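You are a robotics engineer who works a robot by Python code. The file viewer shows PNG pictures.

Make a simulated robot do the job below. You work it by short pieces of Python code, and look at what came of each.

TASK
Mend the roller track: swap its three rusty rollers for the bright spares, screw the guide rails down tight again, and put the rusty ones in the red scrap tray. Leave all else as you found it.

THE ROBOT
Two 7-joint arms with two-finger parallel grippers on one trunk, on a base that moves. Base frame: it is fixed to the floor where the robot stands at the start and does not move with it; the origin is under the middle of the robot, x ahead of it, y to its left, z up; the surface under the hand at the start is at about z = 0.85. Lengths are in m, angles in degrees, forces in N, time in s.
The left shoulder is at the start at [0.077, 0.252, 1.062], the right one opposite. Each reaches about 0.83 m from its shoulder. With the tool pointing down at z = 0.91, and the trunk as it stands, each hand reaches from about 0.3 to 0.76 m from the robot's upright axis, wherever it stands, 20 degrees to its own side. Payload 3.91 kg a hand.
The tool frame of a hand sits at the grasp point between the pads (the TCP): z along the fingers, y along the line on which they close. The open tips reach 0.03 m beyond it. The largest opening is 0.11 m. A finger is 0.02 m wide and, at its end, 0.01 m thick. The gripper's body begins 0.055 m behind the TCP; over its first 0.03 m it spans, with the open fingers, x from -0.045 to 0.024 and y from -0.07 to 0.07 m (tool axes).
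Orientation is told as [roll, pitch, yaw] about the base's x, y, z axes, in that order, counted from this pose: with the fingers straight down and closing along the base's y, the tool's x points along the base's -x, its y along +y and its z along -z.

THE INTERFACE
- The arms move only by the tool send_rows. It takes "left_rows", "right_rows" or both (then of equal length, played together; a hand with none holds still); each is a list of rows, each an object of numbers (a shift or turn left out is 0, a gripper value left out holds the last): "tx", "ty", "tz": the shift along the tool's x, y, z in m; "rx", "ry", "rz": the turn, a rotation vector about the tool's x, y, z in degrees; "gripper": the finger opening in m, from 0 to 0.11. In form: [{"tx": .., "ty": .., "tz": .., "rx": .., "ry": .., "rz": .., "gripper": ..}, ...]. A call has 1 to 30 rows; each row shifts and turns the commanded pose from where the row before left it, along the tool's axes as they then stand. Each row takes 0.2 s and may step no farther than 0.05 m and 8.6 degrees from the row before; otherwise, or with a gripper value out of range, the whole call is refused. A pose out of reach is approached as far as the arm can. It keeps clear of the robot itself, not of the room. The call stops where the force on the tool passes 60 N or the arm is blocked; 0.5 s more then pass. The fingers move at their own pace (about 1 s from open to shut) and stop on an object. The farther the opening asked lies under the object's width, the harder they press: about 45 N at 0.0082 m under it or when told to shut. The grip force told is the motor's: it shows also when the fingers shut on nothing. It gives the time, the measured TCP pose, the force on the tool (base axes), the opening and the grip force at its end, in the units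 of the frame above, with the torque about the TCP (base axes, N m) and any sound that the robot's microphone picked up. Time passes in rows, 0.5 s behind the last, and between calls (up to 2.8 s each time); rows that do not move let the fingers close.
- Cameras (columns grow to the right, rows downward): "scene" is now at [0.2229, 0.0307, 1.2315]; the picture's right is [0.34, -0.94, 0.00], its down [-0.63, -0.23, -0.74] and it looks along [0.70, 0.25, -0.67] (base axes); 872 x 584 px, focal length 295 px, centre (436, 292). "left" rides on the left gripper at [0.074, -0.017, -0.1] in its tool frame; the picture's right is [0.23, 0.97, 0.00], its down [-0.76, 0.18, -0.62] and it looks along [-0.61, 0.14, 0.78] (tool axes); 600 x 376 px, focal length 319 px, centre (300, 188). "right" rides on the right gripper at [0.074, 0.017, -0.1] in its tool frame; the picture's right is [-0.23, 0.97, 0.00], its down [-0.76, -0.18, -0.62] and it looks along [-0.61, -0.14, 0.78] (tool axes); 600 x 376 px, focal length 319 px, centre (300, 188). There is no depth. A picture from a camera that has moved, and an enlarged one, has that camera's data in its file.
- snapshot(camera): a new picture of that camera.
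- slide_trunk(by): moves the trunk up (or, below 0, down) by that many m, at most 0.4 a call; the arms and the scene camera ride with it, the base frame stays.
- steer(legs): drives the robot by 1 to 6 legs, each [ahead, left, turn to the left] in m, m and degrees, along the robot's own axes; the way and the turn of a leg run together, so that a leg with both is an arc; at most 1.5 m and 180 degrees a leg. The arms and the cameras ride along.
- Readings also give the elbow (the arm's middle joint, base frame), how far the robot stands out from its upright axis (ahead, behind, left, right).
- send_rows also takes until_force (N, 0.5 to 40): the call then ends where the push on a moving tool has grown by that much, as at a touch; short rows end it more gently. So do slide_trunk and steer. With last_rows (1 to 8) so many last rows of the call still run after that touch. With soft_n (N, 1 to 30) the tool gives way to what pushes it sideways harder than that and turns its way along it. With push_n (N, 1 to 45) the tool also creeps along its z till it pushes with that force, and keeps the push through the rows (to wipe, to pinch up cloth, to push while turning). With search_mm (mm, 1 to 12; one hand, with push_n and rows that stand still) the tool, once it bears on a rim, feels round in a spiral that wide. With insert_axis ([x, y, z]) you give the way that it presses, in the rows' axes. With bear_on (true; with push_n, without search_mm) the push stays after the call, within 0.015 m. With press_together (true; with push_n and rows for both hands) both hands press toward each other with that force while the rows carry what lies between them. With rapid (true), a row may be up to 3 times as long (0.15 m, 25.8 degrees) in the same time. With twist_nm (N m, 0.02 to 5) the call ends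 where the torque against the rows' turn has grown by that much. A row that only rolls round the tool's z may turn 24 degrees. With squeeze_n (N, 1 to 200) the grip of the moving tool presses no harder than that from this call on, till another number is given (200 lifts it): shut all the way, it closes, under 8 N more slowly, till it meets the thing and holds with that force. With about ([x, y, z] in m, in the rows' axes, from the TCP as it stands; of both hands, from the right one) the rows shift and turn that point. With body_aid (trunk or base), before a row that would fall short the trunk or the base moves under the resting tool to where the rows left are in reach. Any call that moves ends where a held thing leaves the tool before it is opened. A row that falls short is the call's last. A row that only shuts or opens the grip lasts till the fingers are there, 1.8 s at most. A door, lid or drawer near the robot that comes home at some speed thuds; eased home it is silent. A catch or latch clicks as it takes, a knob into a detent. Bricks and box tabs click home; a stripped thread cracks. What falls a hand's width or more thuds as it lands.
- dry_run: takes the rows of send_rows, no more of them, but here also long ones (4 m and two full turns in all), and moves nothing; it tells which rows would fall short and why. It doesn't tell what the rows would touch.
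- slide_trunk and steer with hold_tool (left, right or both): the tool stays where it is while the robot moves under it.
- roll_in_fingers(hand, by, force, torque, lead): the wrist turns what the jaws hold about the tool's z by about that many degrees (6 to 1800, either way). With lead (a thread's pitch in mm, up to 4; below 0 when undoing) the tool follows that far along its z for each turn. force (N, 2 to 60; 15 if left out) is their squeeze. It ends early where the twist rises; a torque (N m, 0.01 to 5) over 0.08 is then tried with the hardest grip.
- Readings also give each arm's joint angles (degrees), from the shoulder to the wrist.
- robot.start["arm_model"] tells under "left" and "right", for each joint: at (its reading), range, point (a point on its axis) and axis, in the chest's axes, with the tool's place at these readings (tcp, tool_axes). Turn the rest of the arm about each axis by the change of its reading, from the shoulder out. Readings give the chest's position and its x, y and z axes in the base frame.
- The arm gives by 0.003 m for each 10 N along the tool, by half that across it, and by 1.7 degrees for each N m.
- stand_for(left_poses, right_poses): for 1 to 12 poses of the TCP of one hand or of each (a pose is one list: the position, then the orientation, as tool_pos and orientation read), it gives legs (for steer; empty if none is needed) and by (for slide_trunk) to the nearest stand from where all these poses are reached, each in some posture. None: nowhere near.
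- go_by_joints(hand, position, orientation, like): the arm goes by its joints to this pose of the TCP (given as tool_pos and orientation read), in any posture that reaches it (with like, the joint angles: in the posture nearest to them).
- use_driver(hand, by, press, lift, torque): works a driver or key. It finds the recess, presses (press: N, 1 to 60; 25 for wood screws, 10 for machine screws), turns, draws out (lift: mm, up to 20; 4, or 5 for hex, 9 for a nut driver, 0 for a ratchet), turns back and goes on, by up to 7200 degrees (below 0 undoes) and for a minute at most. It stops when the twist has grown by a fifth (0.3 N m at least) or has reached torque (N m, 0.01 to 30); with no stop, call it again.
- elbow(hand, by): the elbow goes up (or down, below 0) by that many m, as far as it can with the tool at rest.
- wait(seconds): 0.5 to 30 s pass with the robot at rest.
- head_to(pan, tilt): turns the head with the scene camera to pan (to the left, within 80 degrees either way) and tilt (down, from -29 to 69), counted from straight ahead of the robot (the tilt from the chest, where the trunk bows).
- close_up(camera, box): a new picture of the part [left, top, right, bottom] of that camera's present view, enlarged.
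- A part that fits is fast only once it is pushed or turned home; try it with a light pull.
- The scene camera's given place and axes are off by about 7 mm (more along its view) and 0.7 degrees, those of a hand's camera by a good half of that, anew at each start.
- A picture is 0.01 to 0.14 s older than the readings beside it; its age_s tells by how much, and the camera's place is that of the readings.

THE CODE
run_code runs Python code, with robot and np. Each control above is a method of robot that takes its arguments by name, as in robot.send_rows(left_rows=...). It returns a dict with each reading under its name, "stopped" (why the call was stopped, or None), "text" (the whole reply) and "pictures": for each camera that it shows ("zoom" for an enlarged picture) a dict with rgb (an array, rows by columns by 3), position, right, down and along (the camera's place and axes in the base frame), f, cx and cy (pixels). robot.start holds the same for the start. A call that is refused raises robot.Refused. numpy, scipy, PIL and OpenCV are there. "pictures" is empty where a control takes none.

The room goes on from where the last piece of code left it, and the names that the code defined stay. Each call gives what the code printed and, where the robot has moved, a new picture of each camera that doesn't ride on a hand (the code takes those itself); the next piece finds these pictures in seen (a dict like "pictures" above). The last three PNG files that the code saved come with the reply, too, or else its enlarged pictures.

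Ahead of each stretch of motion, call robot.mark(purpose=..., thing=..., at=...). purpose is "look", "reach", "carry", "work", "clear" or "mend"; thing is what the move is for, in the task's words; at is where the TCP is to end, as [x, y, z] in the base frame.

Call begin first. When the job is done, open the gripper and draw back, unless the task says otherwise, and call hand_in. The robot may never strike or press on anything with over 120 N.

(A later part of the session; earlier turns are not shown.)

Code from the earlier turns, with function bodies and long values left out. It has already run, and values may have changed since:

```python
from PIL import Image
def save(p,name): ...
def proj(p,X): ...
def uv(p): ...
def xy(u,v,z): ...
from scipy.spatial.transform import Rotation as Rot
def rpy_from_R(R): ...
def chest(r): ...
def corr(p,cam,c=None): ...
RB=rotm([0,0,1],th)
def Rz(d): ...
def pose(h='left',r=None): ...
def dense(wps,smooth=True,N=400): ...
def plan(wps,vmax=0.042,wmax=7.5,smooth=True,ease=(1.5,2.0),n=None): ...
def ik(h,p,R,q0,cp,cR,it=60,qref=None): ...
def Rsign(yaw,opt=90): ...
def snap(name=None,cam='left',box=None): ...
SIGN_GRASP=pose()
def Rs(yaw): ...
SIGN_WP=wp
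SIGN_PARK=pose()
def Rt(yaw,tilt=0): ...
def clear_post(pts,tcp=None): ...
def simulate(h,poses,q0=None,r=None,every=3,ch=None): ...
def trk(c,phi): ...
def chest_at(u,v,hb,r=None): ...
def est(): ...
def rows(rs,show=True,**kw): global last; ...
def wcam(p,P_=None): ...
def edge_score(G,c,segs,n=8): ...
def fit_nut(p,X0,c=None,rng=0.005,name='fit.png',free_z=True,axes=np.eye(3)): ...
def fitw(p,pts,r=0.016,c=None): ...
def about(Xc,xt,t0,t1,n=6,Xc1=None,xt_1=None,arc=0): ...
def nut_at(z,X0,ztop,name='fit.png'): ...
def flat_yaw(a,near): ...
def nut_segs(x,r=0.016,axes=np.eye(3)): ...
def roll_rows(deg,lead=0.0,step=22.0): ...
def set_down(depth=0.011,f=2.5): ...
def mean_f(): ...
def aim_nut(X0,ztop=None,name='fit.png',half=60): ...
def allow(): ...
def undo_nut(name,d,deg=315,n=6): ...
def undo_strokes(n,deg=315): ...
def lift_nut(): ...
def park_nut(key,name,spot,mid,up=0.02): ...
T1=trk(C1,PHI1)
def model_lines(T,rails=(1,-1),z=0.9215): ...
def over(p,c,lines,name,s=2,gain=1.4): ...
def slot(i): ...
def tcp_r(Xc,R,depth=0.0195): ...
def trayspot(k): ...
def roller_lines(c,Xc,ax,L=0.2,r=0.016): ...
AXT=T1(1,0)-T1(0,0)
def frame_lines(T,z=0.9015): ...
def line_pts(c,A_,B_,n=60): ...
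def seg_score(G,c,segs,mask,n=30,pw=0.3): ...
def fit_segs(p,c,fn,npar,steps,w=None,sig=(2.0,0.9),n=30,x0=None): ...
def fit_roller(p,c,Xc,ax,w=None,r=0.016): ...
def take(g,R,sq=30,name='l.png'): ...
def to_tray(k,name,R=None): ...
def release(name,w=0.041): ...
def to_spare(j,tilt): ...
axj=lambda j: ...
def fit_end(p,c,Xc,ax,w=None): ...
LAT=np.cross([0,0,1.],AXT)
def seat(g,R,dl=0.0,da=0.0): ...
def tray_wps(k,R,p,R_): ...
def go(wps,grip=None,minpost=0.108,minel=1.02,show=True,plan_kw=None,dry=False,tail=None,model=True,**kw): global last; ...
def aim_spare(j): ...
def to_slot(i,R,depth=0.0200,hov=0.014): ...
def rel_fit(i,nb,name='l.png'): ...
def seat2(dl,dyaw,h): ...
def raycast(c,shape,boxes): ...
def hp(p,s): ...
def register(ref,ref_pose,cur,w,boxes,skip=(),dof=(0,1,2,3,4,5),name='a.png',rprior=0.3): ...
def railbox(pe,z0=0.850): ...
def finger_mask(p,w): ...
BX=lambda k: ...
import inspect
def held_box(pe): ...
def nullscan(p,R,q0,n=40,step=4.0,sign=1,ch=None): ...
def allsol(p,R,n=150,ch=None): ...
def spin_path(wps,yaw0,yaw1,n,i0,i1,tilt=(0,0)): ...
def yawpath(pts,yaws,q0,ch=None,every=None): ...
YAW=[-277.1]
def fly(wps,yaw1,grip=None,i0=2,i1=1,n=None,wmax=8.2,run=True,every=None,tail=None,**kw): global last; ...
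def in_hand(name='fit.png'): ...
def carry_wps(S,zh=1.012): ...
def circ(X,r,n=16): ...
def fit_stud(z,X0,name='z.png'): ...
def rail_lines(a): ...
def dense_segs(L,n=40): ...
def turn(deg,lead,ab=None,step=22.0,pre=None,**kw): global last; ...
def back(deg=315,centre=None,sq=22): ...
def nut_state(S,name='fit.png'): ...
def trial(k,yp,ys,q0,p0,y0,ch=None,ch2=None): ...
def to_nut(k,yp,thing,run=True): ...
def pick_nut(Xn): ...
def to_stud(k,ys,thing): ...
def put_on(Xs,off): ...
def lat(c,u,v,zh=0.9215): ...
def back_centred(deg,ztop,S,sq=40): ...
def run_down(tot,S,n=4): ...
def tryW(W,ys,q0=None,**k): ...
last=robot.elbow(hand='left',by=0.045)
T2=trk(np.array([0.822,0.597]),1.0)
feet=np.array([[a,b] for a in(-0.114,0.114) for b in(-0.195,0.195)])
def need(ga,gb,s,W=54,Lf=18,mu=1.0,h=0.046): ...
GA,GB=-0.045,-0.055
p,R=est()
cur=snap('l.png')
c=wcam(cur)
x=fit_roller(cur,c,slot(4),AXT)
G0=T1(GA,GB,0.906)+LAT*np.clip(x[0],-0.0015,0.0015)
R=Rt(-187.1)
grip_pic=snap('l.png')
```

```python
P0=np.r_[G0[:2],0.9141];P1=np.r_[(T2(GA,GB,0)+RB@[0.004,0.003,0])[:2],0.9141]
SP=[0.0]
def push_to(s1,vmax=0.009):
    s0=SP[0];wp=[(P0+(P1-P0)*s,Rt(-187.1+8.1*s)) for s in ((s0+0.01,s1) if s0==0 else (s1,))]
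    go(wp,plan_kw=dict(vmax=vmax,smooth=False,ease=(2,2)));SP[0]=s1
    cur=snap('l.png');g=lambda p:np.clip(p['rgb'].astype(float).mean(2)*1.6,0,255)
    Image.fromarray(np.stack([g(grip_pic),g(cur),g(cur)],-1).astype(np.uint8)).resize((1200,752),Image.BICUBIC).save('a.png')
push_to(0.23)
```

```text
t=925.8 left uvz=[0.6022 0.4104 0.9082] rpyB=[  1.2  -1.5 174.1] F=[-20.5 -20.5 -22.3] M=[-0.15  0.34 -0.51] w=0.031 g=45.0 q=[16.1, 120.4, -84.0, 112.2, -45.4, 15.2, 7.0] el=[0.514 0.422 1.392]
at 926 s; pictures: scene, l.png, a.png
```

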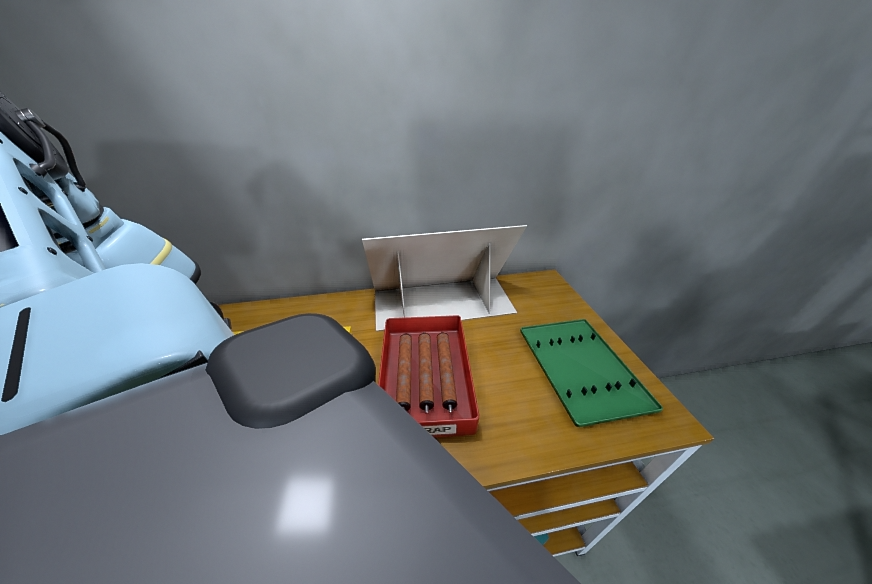

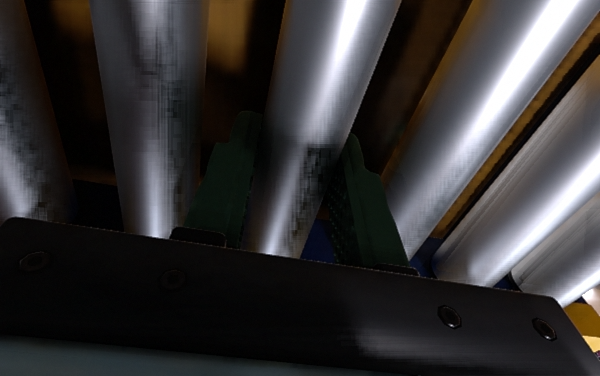

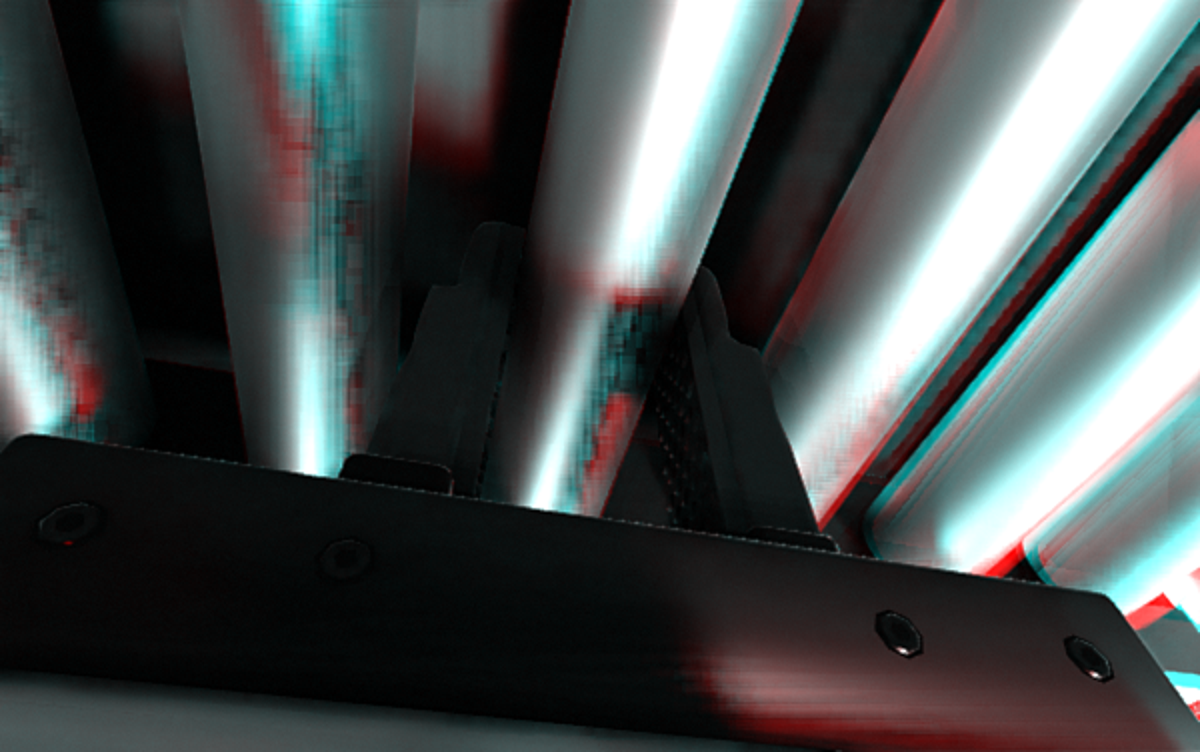

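```python
push_to(0.68,vmax=0.011)
print('lag',RB.T@(est()[0]-pose()[0]))
```

```text
t=928.9 left uvz=[0.701  0.4835 0.911 ] rpyB=[  1.2  -1.8 177.6] F=[-24.4 -21.2  -9.7] M=[-0.27  0.22 -0.27] w=0.0309 g=45.1 q=[33.1, 111.7, -92.5, 82.1, -35.5, 37.0, -7.7] el=[0.515 0.455 1.333]
lag [0.0111 0.009  0.0031]
at 929 s; pictures: scene, l.png, a.png
```

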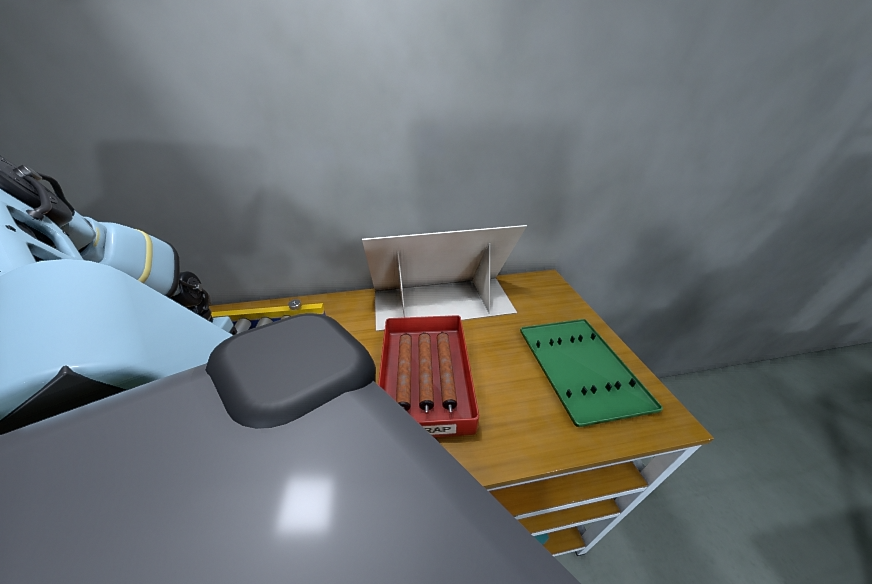

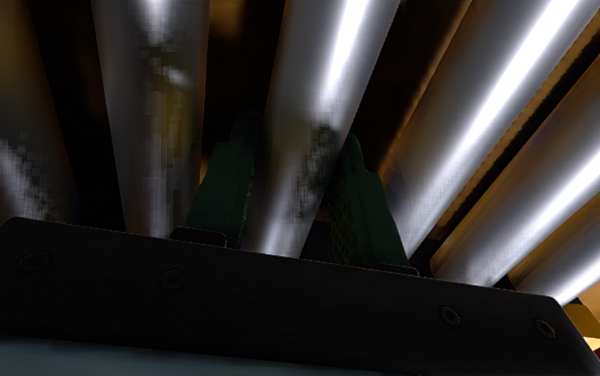

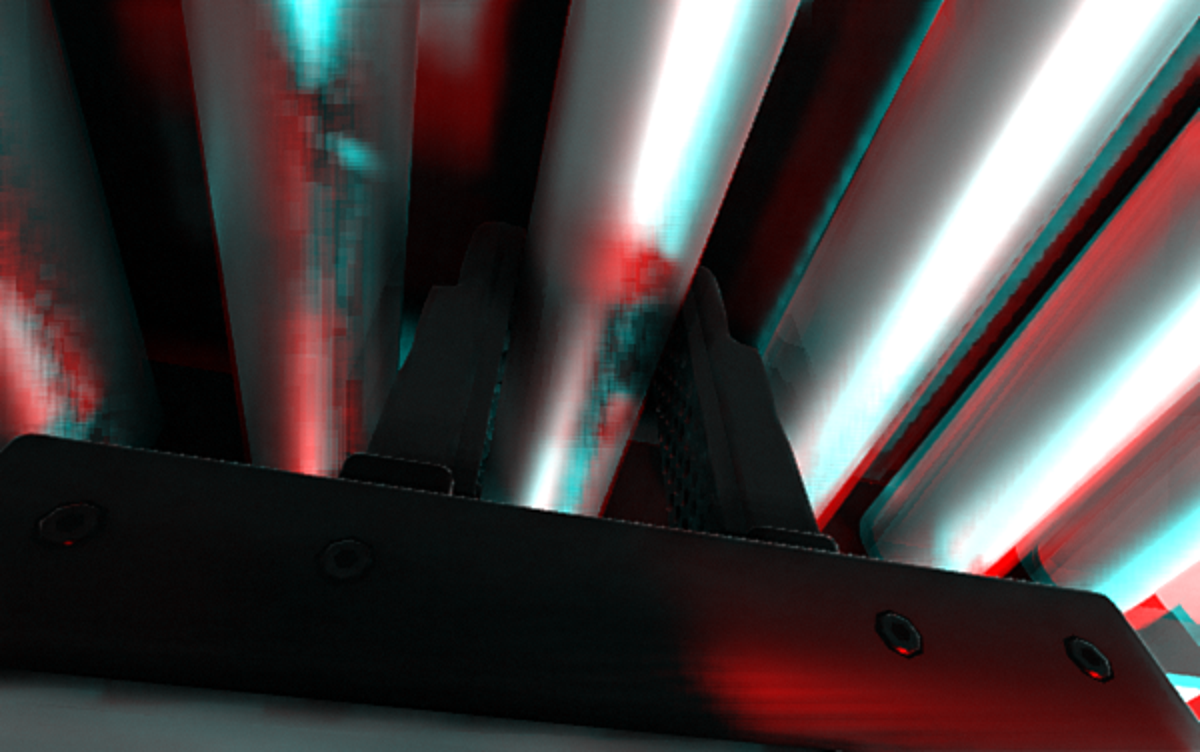

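```python
p,R=est();Pe=xy(0.793,0.551,0.9165)
go([(p+(Pe-p)*[0.08,0.08,1],R),(Pe,Rt(-178.5))],plan_kw=dict(vmax=0.010,smooth=False,ease=(2,2)),dry=True)
cur=snap('l.png');print('lag',RB.T@(est()[0]-pose()[0]))
```

```text
t=931.6 left uvz=[0.7868 0.5413 0.9112] rpyB=[   1.2   -1.9 -179.3] F=[-15.9 -17.6 -11.5] M=[-0.25  0.54 -0.52] w=0.031 g=45.3 q=[37.9, 95.4, -97.4, 41.5, -23.8, 58.3, -21.2] el=[0.543 0.432 1.25 ]
lag [0.0062 0.0097 0.0053]
at 932 s; pictures: scene, l.png
```

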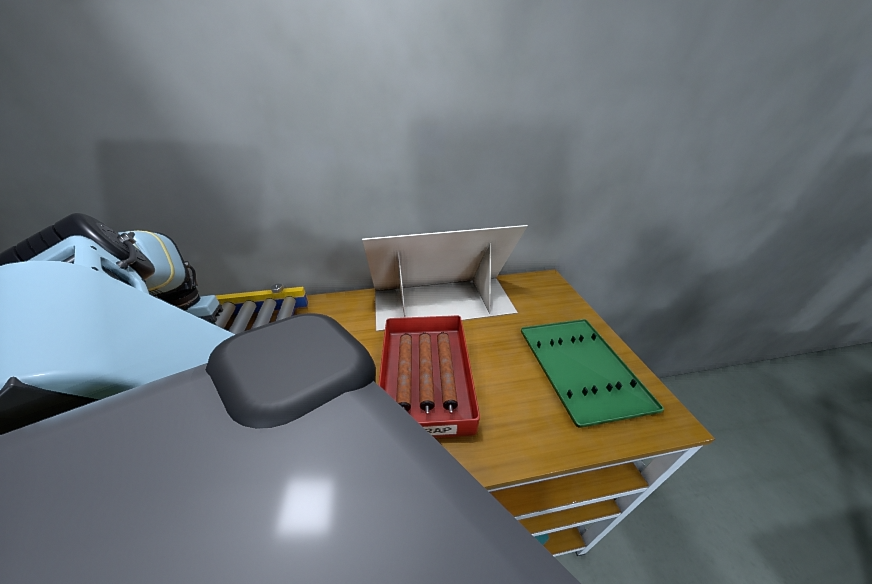

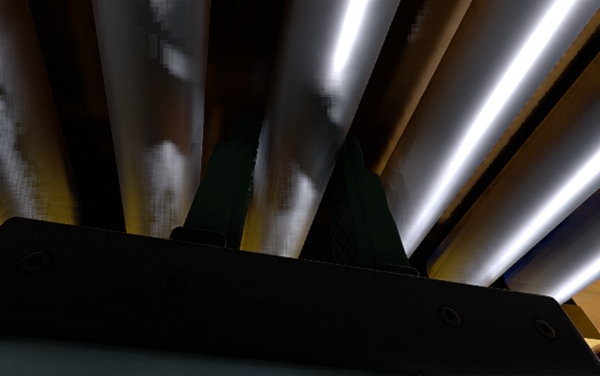

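```python
zs=robot.close_up(camera='scene',box=[190,250,340,350])['pictures']['zoom'];save(zs,'s.png')
try: cs=corr(zs,'scene')
except Exception as e: print(e);cs=zs
Tn=trk(np.array([0.829,0.599]),1.0)
over(zs,cs,model_lines(Tn),'a.png',s=1)
print(proj(cs,xy(0.947,0.407,0.939)))
```

```text
[499.0182 204.0491]
at 932 s; pictures: s.png, a.png
```

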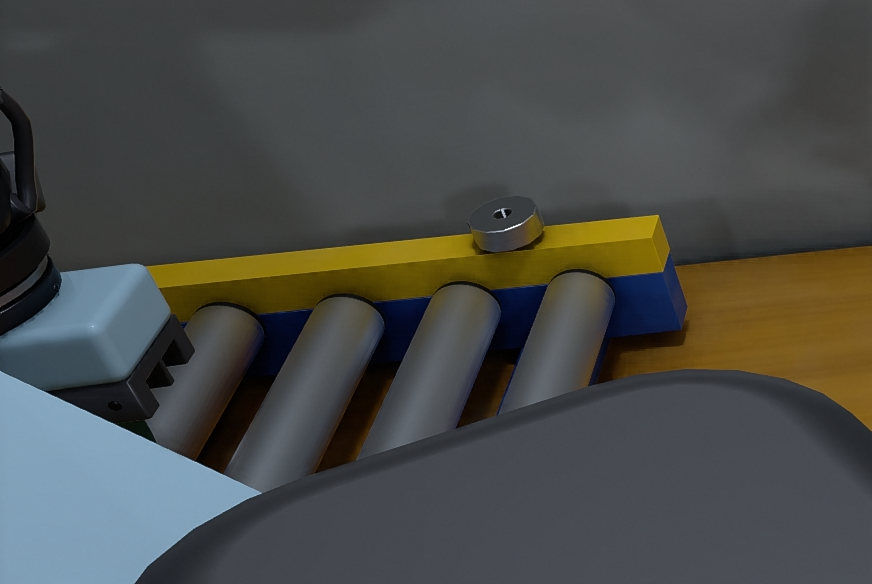

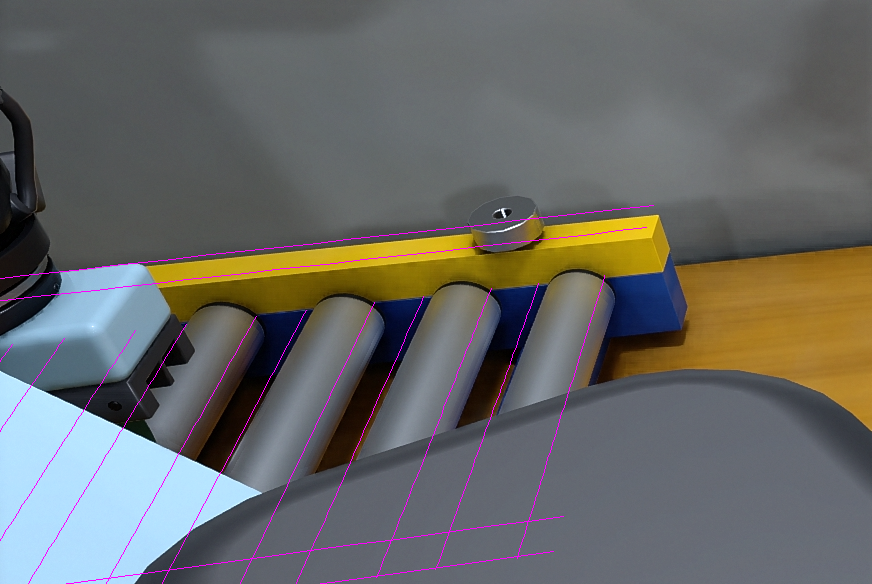

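```python
pm,Rm=pose()
robot.mark(purpose="clear",thing="roller track",at=[float(pm[0]),float(pm[1]),0.975])
go([(pm-[0,0,0.0005],Rt(-179.3))],plan_kw=dict(vmax=0.005),tail=[{'gripper':0.041}]);YAW[0]=-179.3
snap('l.png')
def pr(P_): return np.round(uv(P_[0]),4),np.round(rpy_from_R(RB.T@P_[1]),1)
print('GRASP',pr(SIGN_GRASP),'PARK',pr(SIGN_PARK))
for w in SIGN_WP: print(pr(w))
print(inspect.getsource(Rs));print(np.round(rpy_from_R(RB.T@Rsign),1))
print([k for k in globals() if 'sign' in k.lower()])
```

```text
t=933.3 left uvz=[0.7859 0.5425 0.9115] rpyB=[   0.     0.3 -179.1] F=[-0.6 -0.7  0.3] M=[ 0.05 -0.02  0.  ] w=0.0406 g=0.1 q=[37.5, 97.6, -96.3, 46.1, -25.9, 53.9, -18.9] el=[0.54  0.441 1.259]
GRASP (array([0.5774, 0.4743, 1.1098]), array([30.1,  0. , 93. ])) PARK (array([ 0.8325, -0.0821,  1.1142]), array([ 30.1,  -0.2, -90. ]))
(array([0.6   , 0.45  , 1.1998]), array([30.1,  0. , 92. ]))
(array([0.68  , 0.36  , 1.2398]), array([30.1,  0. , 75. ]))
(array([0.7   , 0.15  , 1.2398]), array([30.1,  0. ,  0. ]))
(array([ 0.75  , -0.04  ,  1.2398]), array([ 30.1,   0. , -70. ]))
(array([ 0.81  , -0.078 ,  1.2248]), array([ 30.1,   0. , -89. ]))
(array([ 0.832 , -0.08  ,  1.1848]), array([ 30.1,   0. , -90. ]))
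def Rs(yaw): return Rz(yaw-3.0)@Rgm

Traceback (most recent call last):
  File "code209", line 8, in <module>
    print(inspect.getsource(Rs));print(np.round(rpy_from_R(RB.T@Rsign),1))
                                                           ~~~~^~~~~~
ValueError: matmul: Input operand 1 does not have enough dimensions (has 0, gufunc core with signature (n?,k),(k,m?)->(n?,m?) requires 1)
at 933 s; pictures: scene, l.png
```

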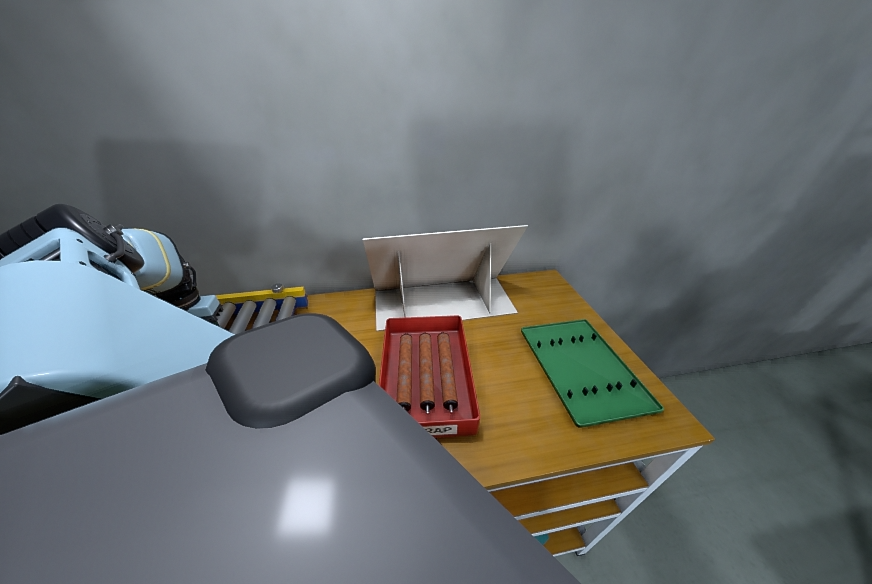

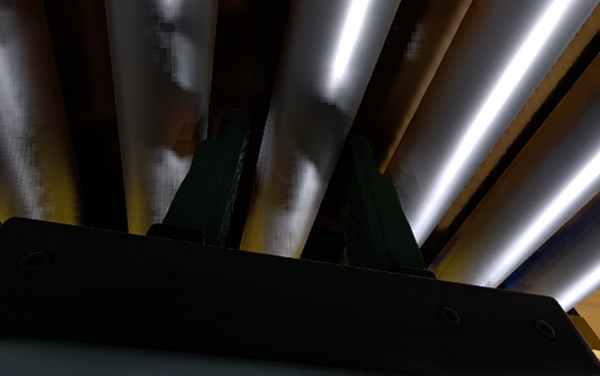

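```python
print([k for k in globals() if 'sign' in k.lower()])
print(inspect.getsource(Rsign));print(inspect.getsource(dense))
Pp,Rp=SIGN_PARK;Pg,Rg=SIGN_GRASP
print('tool axes at park (bench)',np.round(RB.T@Rp,2).T,'\nat grasp',np.round(RB.T@Rg,2).T)
p,R=est()
Wa=[(p+[0,0,0.05],R),(xy(0.75,0.48,1.06),Rt(-170)),(xy(0.72,0.25,1.2),Rs(-135)),(xy(0.765,-0.04,1.225),Rp),(Pp-Rp[:,2]*0.075,Rp)]
print([pr(w)[1] for w in Wa])
for nm,ch in (('here',chest(last)),('S_B',chest_at(0.041,0.151,-55.1))):
    print(nm)
    q=simulate('left',plan([est()]+Wa+[(Pp,Rp)]),every=5,ch=chest(last) if nm=='here' else ch)
    q=simulate('left',plan([(Pp,Rp)]+SIGN_WP[::-1]+[(Pg+[0,0,0.04],Rg),(Pg,Rg)]),q0=q,every=4,ch=ch)
zs=robot.close_up(camera='scene',box=[340,200,550,341])['pictures']['zoom'];save(zs,'s.png')
```

```text
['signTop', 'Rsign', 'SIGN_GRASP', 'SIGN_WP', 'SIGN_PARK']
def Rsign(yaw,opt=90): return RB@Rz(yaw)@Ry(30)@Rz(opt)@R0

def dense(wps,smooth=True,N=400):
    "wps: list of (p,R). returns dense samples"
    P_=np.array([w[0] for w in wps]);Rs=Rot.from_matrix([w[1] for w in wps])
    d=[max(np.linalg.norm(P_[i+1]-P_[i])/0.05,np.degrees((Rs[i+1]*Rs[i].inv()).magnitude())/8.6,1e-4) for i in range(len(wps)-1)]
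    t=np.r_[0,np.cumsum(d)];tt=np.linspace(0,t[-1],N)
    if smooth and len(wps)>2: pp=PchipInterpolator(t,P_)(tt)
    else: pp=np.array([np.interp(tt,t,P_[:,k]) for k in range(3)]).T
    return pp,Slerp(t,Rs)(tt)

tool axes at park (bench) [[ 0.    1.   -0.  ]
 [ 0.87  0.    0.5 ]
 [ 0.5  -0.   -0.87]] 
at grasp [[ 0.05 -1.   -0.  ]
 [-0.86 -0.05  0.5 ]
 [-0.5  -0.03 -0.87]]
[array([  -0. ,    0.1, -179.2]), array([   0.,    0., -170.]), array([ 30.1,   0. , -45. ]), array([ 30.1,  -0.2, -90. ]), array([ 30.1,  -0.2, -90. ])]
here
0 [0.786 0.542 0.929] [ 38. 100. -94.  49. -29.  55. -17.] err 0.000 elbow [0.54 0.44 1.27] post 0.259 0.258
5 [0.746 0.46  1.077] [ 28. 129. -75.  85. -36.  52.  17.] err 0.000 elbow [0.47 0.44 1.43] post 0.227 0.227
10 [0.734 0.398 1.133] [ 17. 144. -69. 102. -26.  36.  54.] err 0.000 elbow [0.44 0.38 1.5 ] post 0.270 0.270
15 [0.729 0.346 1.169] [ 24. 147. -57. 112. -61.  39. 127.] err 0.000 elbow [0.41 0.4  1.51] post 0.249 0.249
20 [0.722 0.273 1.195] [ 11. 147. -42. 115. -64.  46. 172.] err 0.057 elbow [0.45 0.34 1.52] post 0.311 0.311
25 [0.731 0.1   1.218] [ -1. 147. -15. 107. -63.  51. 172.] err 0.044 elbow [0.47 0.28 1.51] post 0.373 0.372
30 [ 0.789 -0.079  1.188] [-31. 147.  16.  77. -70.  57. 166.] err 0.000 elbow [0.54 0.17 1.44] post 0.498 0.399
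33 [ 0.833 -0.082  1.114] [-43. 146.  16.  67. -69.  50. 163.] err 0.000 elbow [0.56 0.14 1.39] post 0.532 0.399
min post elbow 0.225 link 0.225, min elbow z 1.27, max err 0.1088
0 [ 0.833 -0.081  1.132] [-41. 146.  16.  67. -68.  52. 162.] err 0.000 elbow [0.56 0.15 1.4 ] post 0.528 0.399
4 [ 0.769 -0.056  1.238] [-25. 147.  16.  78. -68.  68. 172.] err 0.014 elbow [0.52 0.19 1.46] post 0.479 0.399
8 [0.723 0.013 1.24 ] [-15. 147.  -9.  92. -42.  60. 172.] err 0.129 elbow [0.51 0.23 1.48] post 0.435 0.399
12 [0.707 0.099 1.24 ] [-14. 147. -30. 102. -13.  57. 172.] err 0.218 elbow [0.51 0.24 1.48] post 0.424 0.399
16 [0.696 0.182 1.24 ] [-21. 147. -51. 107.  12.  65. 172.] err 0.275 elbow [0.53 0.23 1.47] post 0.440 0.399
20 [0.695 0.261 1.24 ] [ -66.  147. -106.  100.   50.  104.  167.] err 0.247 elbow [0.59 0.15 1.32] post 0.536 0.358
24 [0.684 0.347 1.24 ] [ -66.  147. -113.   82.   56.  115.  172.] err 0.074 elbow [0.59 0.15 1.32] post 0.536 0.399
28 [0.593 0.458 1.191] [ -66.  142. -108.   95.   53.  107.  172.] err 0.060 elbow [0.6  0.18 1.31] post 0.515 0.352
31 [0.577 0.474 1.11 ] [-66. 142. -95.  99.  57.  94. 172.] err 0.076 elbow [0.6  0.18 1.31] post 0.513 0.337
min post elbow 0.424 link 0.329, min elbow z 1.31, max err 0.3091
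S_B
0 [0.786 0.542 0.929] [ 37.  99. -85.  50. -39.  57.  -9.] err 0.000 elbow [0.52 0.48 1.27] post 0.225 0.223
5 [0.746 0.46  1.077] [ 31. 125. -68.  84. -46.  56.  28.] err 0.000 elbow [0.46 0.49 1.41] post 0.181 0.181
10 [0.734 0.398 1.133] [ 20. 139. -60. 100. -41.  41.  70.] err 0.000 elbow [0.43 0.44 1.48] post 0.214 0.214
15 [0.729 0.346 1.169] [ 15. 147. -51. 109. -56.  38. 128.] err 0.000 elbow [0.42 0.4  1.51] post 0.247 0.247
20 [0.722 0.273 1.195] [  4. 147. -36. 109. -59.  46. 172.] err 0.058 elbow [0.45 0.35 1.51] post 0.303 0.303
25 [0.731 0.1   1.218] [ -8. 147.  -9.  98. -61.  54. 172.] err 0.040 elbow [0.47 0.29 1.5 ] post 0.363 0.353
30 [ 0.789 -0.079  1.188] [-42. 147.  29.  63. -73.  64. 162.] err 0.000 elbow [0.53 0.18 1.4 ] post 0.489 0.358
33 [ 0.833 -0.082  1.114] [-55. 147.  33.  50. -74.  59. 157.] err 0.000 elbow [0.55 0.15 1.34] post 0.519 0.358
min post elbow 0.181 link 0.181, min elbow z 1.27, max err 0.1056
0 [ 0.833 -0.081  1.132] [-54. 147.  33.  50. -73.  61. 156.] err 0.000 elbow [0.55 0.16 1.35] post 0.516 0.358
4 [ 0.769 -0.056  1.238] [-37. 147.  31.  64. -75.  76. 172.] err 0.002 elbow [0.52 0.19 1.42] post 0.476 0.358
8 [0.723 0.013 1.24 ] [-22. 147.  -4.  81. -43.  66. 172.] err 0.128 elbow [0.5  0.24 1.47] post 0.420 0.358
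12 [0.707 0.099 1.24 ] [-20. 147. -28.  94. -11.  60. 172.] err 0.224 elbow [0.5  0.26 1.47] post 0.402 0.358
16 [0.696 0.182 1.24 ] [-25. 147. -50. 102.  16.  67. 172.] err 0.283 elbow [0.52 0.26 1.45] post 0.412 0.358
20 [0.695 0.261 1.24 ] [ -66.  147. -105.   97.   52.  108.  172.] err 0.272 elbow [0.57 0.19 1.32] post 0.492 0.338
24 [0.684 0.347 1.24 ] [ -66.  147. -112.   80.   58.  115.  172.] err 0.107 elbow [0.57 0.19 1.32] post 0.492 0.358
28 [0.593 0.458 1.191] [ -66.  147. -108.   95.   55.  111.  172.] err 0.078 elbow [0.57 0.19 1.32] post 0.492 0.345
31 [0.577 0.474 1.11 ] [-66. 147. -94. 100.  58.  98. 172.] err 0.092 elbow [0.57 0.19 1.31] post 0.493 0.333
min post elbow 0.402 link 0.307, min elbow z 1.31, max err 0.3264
at 933 s; pictures: s.png
```

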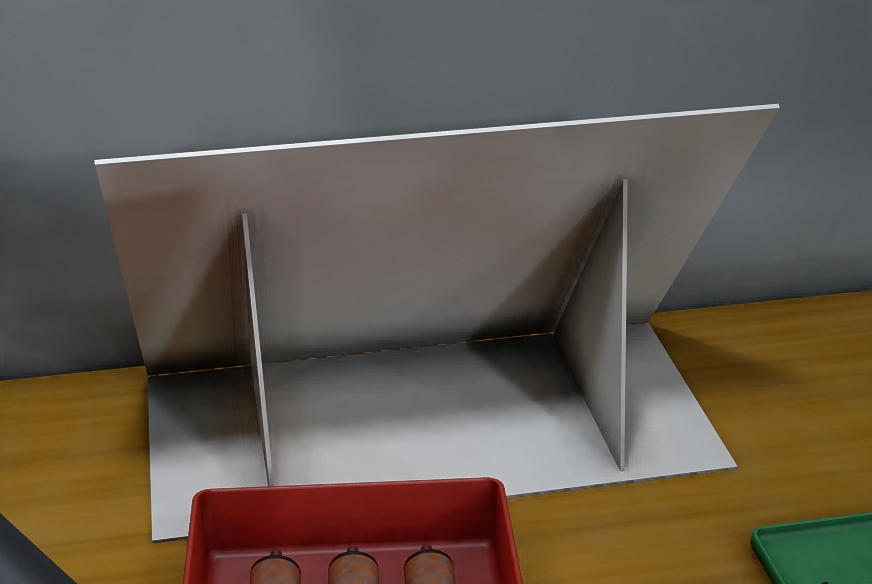

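```python
FL_=Rz(180);fl=lambda w:(w[0],w[1]@FL_)
Pp,Rp=fl(SIGN_PARK);Pg,Rg=fl(SIGN_GRASP);WPf=[fl(w) for w in SIGN_WP[::-1]]
# sign surface samples in the (flipped) tool frame
bc=[xy(0.442,0.253,0.85),xy(0.419,0.676,0.85),xy(0.608,0.687,0.85),xy(0.632,0.264,0.85)]
top=[Pg-Rg[:,2]*0.012+(bc[0]-bc[1])/2,Pg-Rg[:,2]*0.012-(bc[0]-bc[1])/2]
def quad(A,B,C,D,n=12): return [A+(B-A)*s+(D-A)*t+(A-B+C-D)*s*t for s in np.linspace(0,1,n) for t in np.linspace(0,1,n)]
SG=(np.array(quad(*bc)+quad(bc[0],bc[1],top[1],top[0]))-Pg)@Rg
def arm_sign(poses,q,held=True,every=4):
    cp,cR=chest(last);mn=9
    for i,(p_,R_) in enumerate(poses):
        q,e,pts=ik('left',p_,R_,q,cp,cR);W_=SG@R_.T+p_ if held else SG@Rp.T+Pp
        sk=np.array([pts[1]+(pts[3]-pts[1])*t for t in np.linspace(0,1,8)]+[pts[3]+(pts[5]-pts[3])*t for t in np.linspace(0,1,8)])
        dd=np.linalg.norm(W_[:,None]-sk[None],axis=2).min();U=np.array([uv(w) for w in W_]);dp=np.hypot(np.maximum(0,U[:,0]-0.368),np.maximum(0,0.64-U[:,1])).min()
        hand=np.array([p_+R_@np.array(h_) for h_ in ([0,0.03,0.03],[0,-0.03,0.03],[0.09,-0.017,-0.09],[0.024,0.07,-0.055],[0.024,-0.07,-0.055],[-0.045,0.07,-0.055],[-0.045,-0.07,-0.055])])
        dh=np.linalg.norm(W_[:,None]-hand[None],axis=2).min()
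        if i%every==0 or i==len(poses)-1: print(i,np.round(uv(p_),3),np.round(q),'e %.3f'%e,'el',np.round(uv(pts[3]),2),'post %.2f'%clear_post(pts)[0],'arm-sign %.2f hand-sign %.2f sign-post %.2f umax %.2f zmin %.3f'%(dd,dh,dp,U[:,0].max(),U[:,2].min()))
    return q
p,R=est()
Wa=[(p+[0,0,0.055],R),(xy(0.76,0.47,1.06),Rt(-195)),(xy(0.73,0.22,1.18),Rot.from_rotvec(0.55*Rot.from_matrix(Rp@R.T).as_rotvec()).as_matrix()@R),(xy(0.765,-0.04,1.215),Rp),(Pp-Rp[:,2]*0.075,Rp)]
q=arm_sign(plan([est()]+Wa+[(Pp,Rp)]),last['left_joint angles'],held=False,every=3)
q=arm_sign(plan([(Pp,Rp)]+WPf+[(Pg+[0,0,0.04],Rg),(Pg,Rg)]),q,every=3)
```

```text
0 [0.786 0.542 0.928] [ 38. 100. -94.  49. -29.  55. -17.] e 0.000 el [0.54 0.44 1.27] post 0.26 arm-sign 0.40 hand-sign 0.35 sign-post 0.66 umax 0.98 zmin 0.854
3 [0.769 0.501 1.034] [ 35. 118. -80.  70. -40.  58. -15.] e 0.000 el [0.5  0.46 1.37] post 0.22 arm-sign 0.39 hand-sign 0.30 sign-post 0.66 umax 0.98 zmin 0.854
6 [0.748 0.405 1.105] [ 29. 131. -65.  92. -49.  54.  -9.] e 0.000 el [0.46 0.44 1.44] post 0.23 arm-sign 0.33 hand-sign 0.22 sign-post 0.66 umax 0.98 zmin 0.854
9 [0.736 0.297 1.157] [ 21. 140. -47. 105. -55.  51.  -1.] e 0.000 el [0.45 0.39 1.49] post 0.26 arm-sign 0.29 hand-sign 0.17 sign-post 0.66 umax 0.98 zmin 0.854
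12 [0.729 0.18  1.188] [ 11. 144. -28. 110. -61.  51.   3.] e 0.000 el [0.46 0.34 1.51] post 0.31 arm-sign 0.29 hand-sign 0.11 sign-post 0.66 umax 0.98 zmin 0.854
15 [0.739 0.061 1.207] [ -4. 145.  -7. 102. -65.  54.  -1.] e 0.000 el [0.49 0.27 1.5 ] post 0.39 arm-sign 0.31 hand-sign 0.09 sign-post 0.66 umax 0.98 zmin 0.854
18 [ 0.771 -0.053  1.211] [-22. 147.  11.  85. -69.  57. -13.] e 0.000 el [0.52 0.2  1.47] post 0.47 arm-sign 0.29 hand-sign 0.08 sign-post 0.66 umax 0.98 zmin 0.854
21 [ 0.827 -0.084  1.126] [-41. 147.  16.  69. -69.  51. -17.] e 0.000 el [0.55 0.14 1.4 ] post 0.53 arm-sign 0.19 hand-sign 0.03 sign-post 0.66 umax 0.98 zmin 0.854
22 [ 0.833 -0.082  1.114] [-43. 147.  15.  67. -69.  50. -17.] e 0.000 el [0.56 0.14 1.39] post 0.53 arm-sign 0.18 hand-sign 0.04 sign-post 0.66 umax 0.98 zmin 0.854
0 [ 0.833 -0.081  1.132] [-41. 147.  16.  67. -68.  52. -19.] e 0.000 el [0.56 0.15 1.4 ] post 0.53 arm-sign 0.18 hand-sign 0.04 sign-post 0.66 umax 0.98 zmin 0.872
3 [ 0.795 -0.073  1.231] [-30. 147.  19.  71. -69.  66. -14.] e 0.000 el [0.53 0.17 1.45] post 0.50 arm-sign 0.18 hand-sign 0.04 sign-post 0.62 umax 0.96 zmin 0.971
6 [ 0.738 -0.024  1.24 ] [-21. 147.  16.  84. -69.  77.  12.] e 0.000 el [0.52 0.2  1.47] post 0.46 arm-sign 0.18 hand-sign 0.04 sign-post 0.55 umax 0.97 zmin 0.980
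9 [0.717 0.034 1.24 ] [-16. 147.  10.  89. -64.  84.  30.] e 0.000 el [0.51 0.22 1.49] post 0.44 arm-sign 0.18 hand-sign 0.04 sign-post 0.45 umax 0.97 zmin 0.980
12 [0.707 0.099 1.24 ] [-11. 146.   0.  91. -57.  88.  43.] e 0.000 el [0.5  0.24 1.5 ] post 0.42 arm-sign 0.18 hand-sign 0.04 sign-post 0.38 umax 0.95 zmin 0.980
15 [0.698 0.162 1.24 ] [ -6. 146. -11.  91. -50.  91.  54.] e 0.000 el [0.49 0.27 1.5 ] post 0.39 arm-sign 0.18 hand-sign 0.04 sign-post 0.36 umax 0.91 zmin 0.980
18 [0.695 0.221 1.24 ] [ -2. 145. -23.  88. -42.  93.  63.] e 0.000 el [0.49 0.29 1.5 ] post 0.37 arm-sign 0.18 hand-sign 0.04 sign-post 0.37 umax 0.90 zmin 0.980
21 [0.694 0.281 1.24 ] [  1. 144. -36.  84. -35.  95.  70.] e 0.000 el [0.49 0.31 1.5 ] post 0.35 arm-sign 0.17 hand-sign 0.04 sign-post 0.33 umax 0.86 zmin 0.980
24 [0.684 0.347 1.24 ] [  6. 142. -50.  80. -28.  97.  78.] e 0.000 el [0.48 0.34 1.49] post 0.32 arm-sign 0.17 hand-sign 0.04 sign-post 0.25 umax 0.79 zmin 0.980
27 [0.617 0.433 1.213] [ 20. 145. -70.  90. -27.  91.  84.] e 0.000 el [0.43 0.39 1.5 ] post 0.26 arm-sign 0.18 hand-sign 0.04 sign-post 0.11 umax 0.66 zmin 0.953
30 [0.577 0.474 1.124] [ 24. 140. -83.  98. -30.  77.  84.] e 0.000 el [0.44 0.42 1.48] post 0.23 arm-sign 0.18 hand-sign 0.04 sign-post 0.05 umax 0.63 zmin 0.864
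31 [0.577 0.474 1.11 ] [ 24. 139. -83.  98. -30.  75.  84.] e 0.000 el [0.44 0.42 1.47] post 0.23 arm-sign 0.18 hand-sign 0.04 sign-post 0.05 umax 0.63 zmin 0.850
at 933 s; pictures: none, as the robot has not moved
```

```python
p,R=est()
robot.mark(purpose="reach",thing="instruction sign, to put it back",at=[float(x) for x in Pp])
go([(p+[0,0,0.055],R),(xy(0.76,0.47,1.06),Rt(-190)),(xy(0.748,0.42,1.11),Rt(-198))],dry=True)
cur=snap('l.png');over(cur,wcam(cur),model_lines(Tn),'a.png')
zs=robot.close_up(camera='scene',box=[170,240,350,361])['pictures']['zoom'];save(zs,'s.png')
```

```text
t=935.5 left uvz=[0.7483 0.4193 1.1112] rpyB=[ -0.1   0.  162.2] F=[ 0.   0.2 -0.9] M=[ 0.02 -0.01 -0.01] w=0.0406 g=0.0 q=[31.2, 128.6, -65.8, 85.7, -45.3, 62.0, -8.0] el=[0.468 0.445 1.427]
at 935 s; pictures: scene, l.png, a.png, s.png
```

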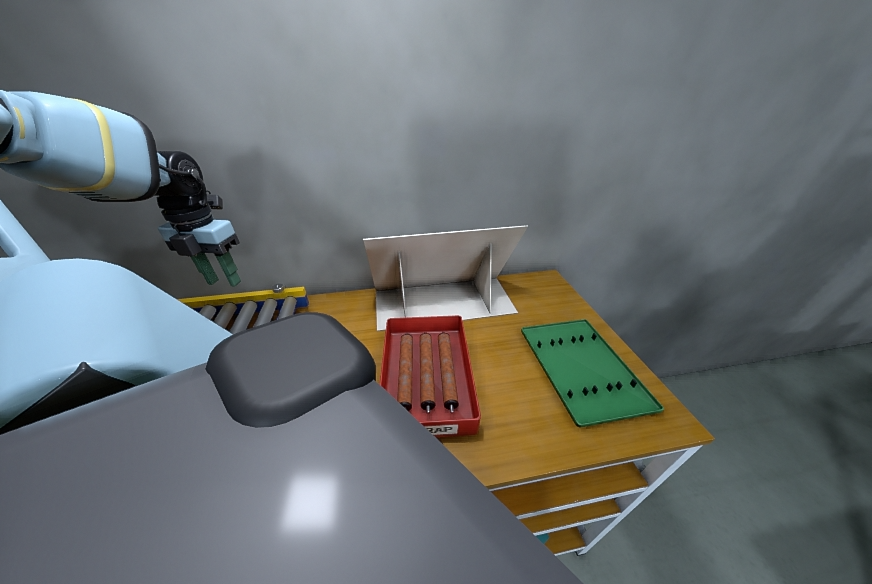

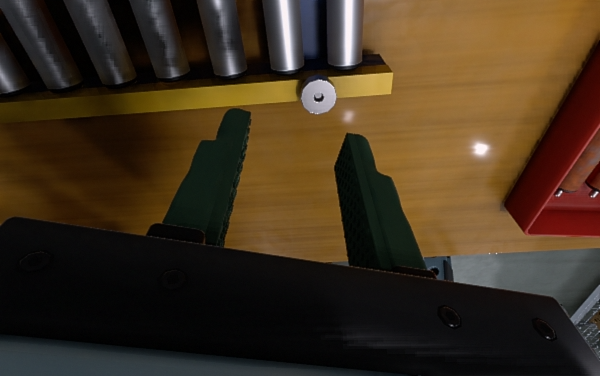

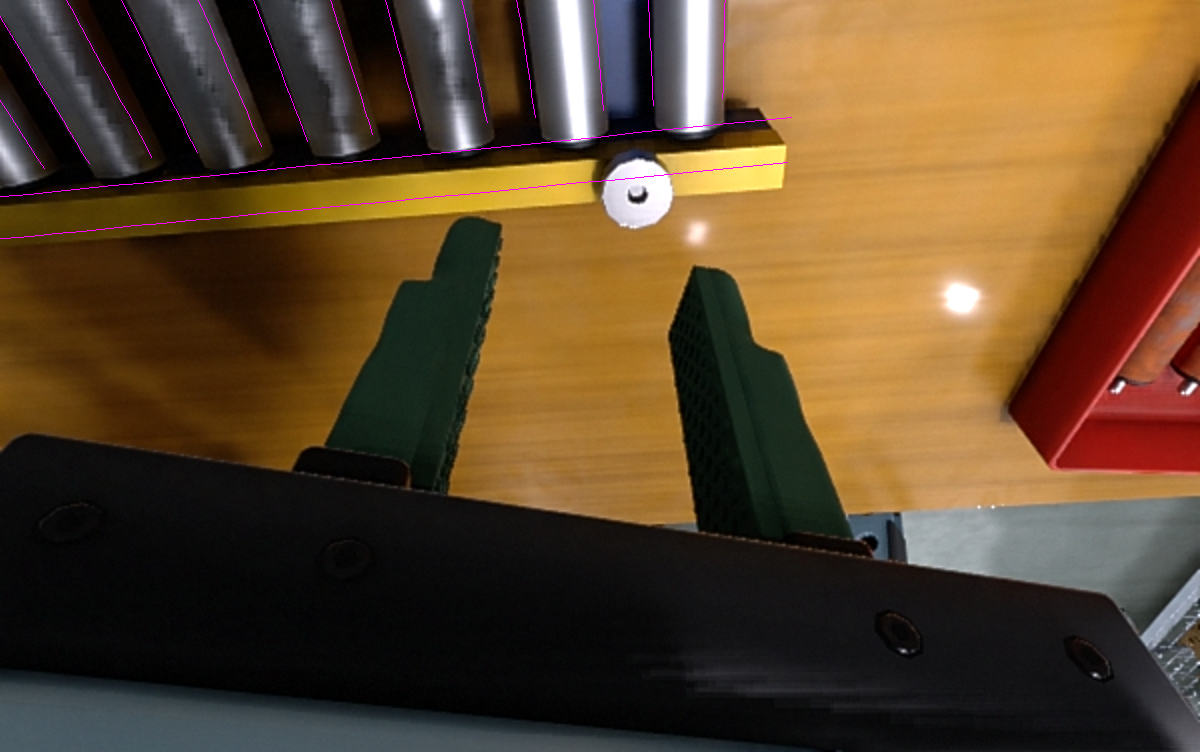

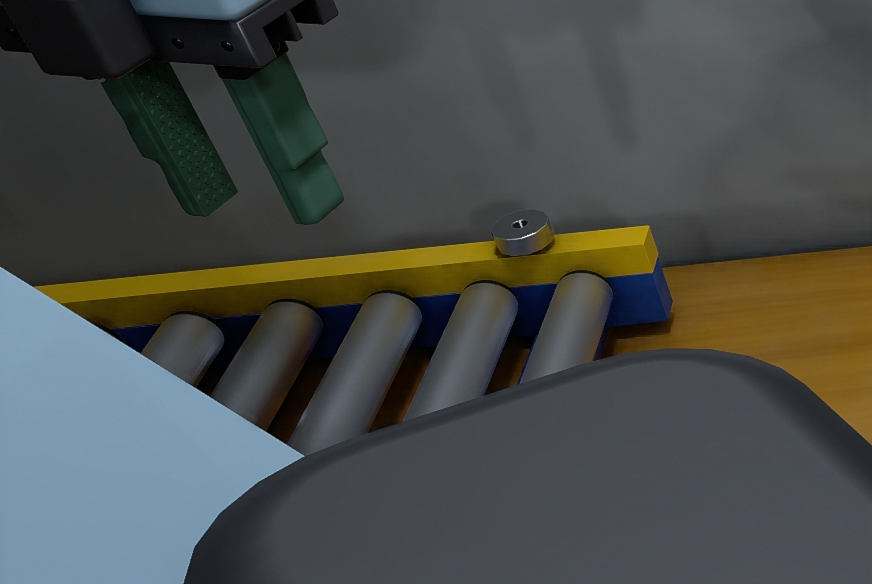

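```python
p,R=est()
Wb=[(xy(0.73,0.22,1.185),Rot.from_rotvec(0.5*Rot.from_matrix(Rp@R.T).as_rotvec()).as_matrix()@R),(xy(0.762,-0.04,1.215),Rp),(Pp-Rp[:,2]*0.075,Rp)]
arm_sign(plan([est()]+Wb),last['left_joint angles'],held=False,every=4)
go(Wb,grip=0.05,dry=True)
cur=snap('l.png');c=wcam(cur)
W_=lambda X:Rp@(Rg.T@(X-Pg))+Pp
over(cur,c,[(W_(top[0]),W_(top[1]))]+[(W_(bc[i]),W_(bc[(i+1)%4])) for i in range(4)],'a.png')
```

```text
0 [0.745 0.404 1.118] [ 31. 130. -64.  89. -47.  60.  -8.] e 0.000 el [0.46 0.44 1.44] post 0.22 arm-sign 0.34 hand-sign 0.22 sign-post 0.66 umax 0.98 zmin 0.854
4 [0.731 0.256 1.177] [ 21. 139. -40. 106. -58.  56.  -3.] e 0.000 el [0.45 0.39 1.49] post 0.26 arm-sign 0.30 hand-sign 0.16 sign-post 0.66 umax 0.98 zmin 0.854
8 [0.733 0.097 1.204] [  1. 142. -12. 105. -64.  55.  -1.] e 0.000 el [0.48 0.31 1.5 ] post 0.35 arm-sign 0.30 hand-sign 0.09 sign-post 0.66 umax 0.98 zmin 0.854
12 [ 0.772 -0.056  1.208] [-24. 146.  12.  84. -70.  57. -13.] e 0.000 el [0.52 0.2  1.47] post 0.47 arm-sign 0.29 hand-sign 0.07 sign-post 0.66 umax 0.98 zmin 0.854
14 [ 0.795 -0.082  1.179] [-33. 147.  16.  76. -70.  56. -14.] e 0.000 el [0.54 0.17 1.44] post 0.50 arm-sign 0.25 hand-sign 0.05 sign-post 0.66 umax 0.98 zmin 0.854
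t=939.1 left uvz=[ 0.7965 -0.0835  1.1819] rpyB=[-30.1   0.3  90.1] F=[-1.   0.9 -0.2] M=[ 0.    0.   -0.01] w=0.0495 g=0.1 q=[-38.0, 138.0, 33.5, 74.7, -83.9, 67.1, -12.1] el=[0.566 0.19  1.404]
at 939 s; pictures: scene, l.png, a.png
```

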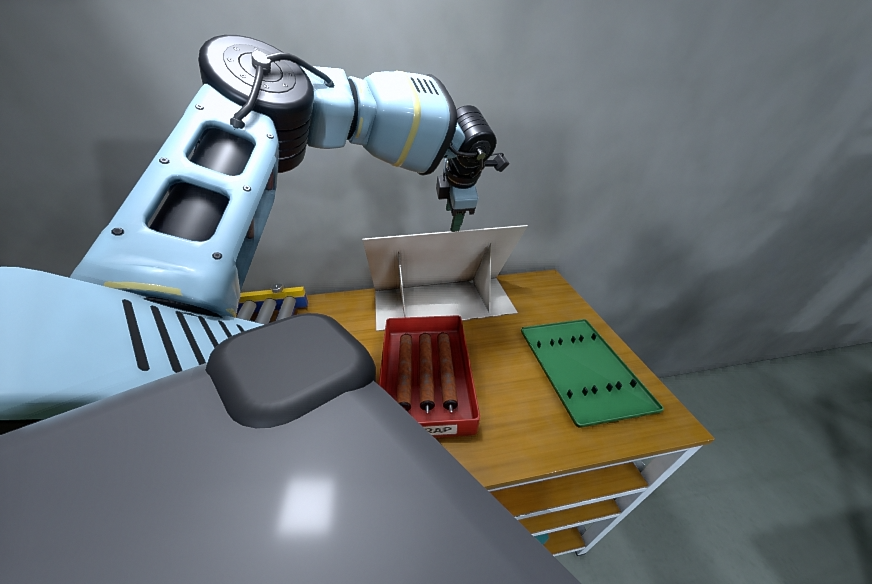

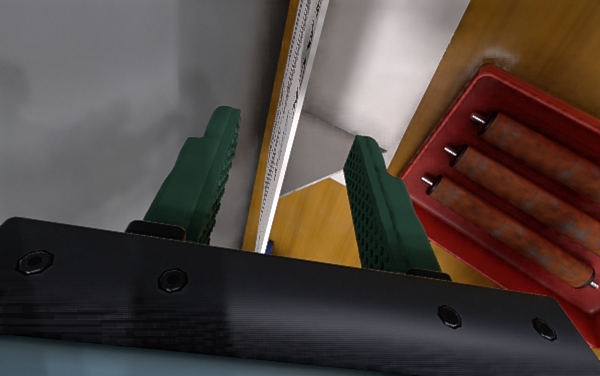

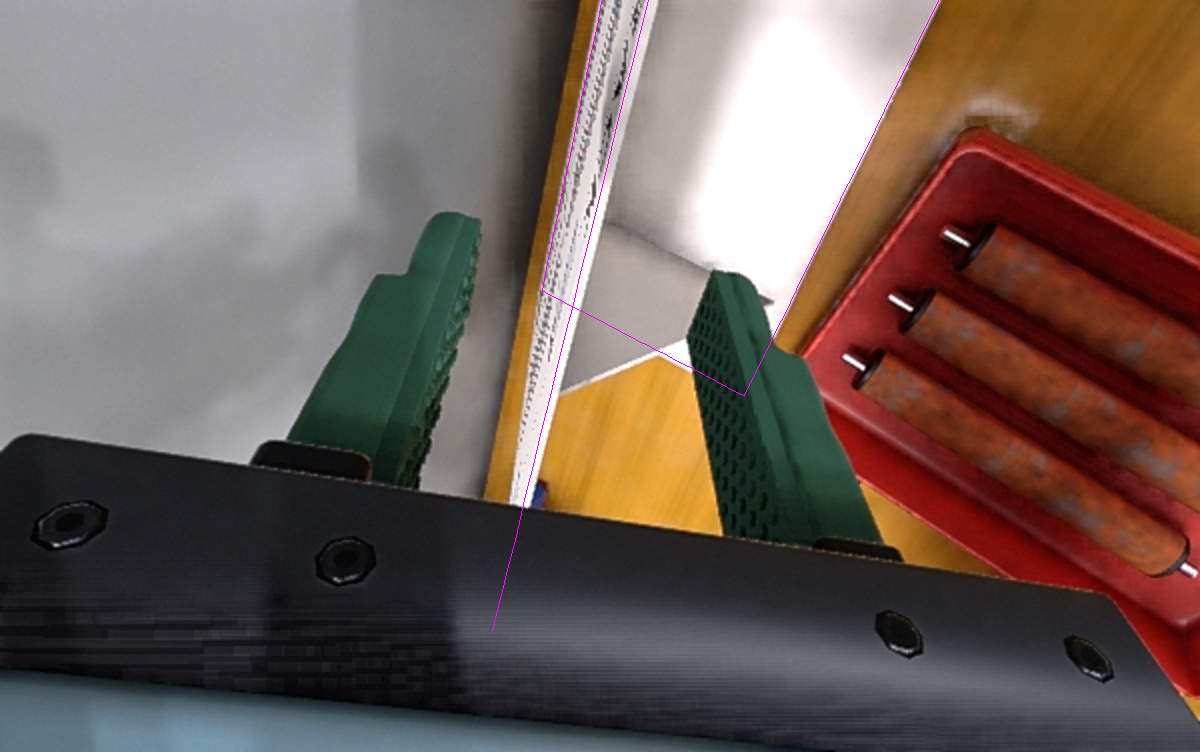

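```python
Pq=Pp+Rp[:,2]*0.004
go([(Pp-Rp[:,2]*0.04,Rp)],grip=0.03,plan_kw=dict(vmax=0.02),show=False)
go([(Pq,Rp)],until_force=3,plan_kw=dict(vmax=0.008,ease=(0,0)))
assert not last['stopped']
snap('l0.png')
rows([{'gripper':0.0},{},{}],squeeze_n=200);print(mean_f())
Pq,Rq=est();sign_pic=snap('l1.png')
robot.mark(purpose="carry",thing="instruction sign, back to its place",at=[float(x) for x in Pg])
go([(Pq+RB@[-0.002,0,0.02],Rq)],plan_kw=dict(vmax=0.008),tail=[{},{}]);print(mean_f())
snap('l2.png')
```

```text
t=942.4 left uvz=[ 0.8362 -0.0812  1.11  ] rpyB=[-30.    0.3  89.9] F=[ 0.2 -0.7 -0.2] M=[ 0.03 -0.03  0.02] w=0.0297 g=0.1 q=[-48.4, 138.4, 32.7, 66.5, -83.7, 58.7, -14.7] el=[0.579 0.168 1.363]
t=944.0 left uvz=[ 0.8359 -0.081   1.11  ] rpyB=[-29.9   0.3  89.9] F=[0.8 0.2 0.3] M=[-0.02  0.13  0.02] w=0.0027 g=45.3 q=[-48.5, 138.4, 32.7, 66.5, -83.7, 58.7, -14.8] el=[0.58  0.167 1.36 ]
[-0.29  0.13 -0.03]
t=945.3 left uvz=[ 0.8329 -0.0809  1.1306] rpyB=[-29.8   0.3  89.9] F=[-0.1  0.1 -2.5] M=[0.   0.18 0.  ] w=0.0027 g=45.2 q=[-47.3, 137.8, 34.9, 66.2, -84.0, 61.8, -16.1] el=[0.578 0.168 1.368]
[ 0.04  0.1  -2.92]
at 945 s; pictures: scene, l0.png, l1.png, l2.png
```

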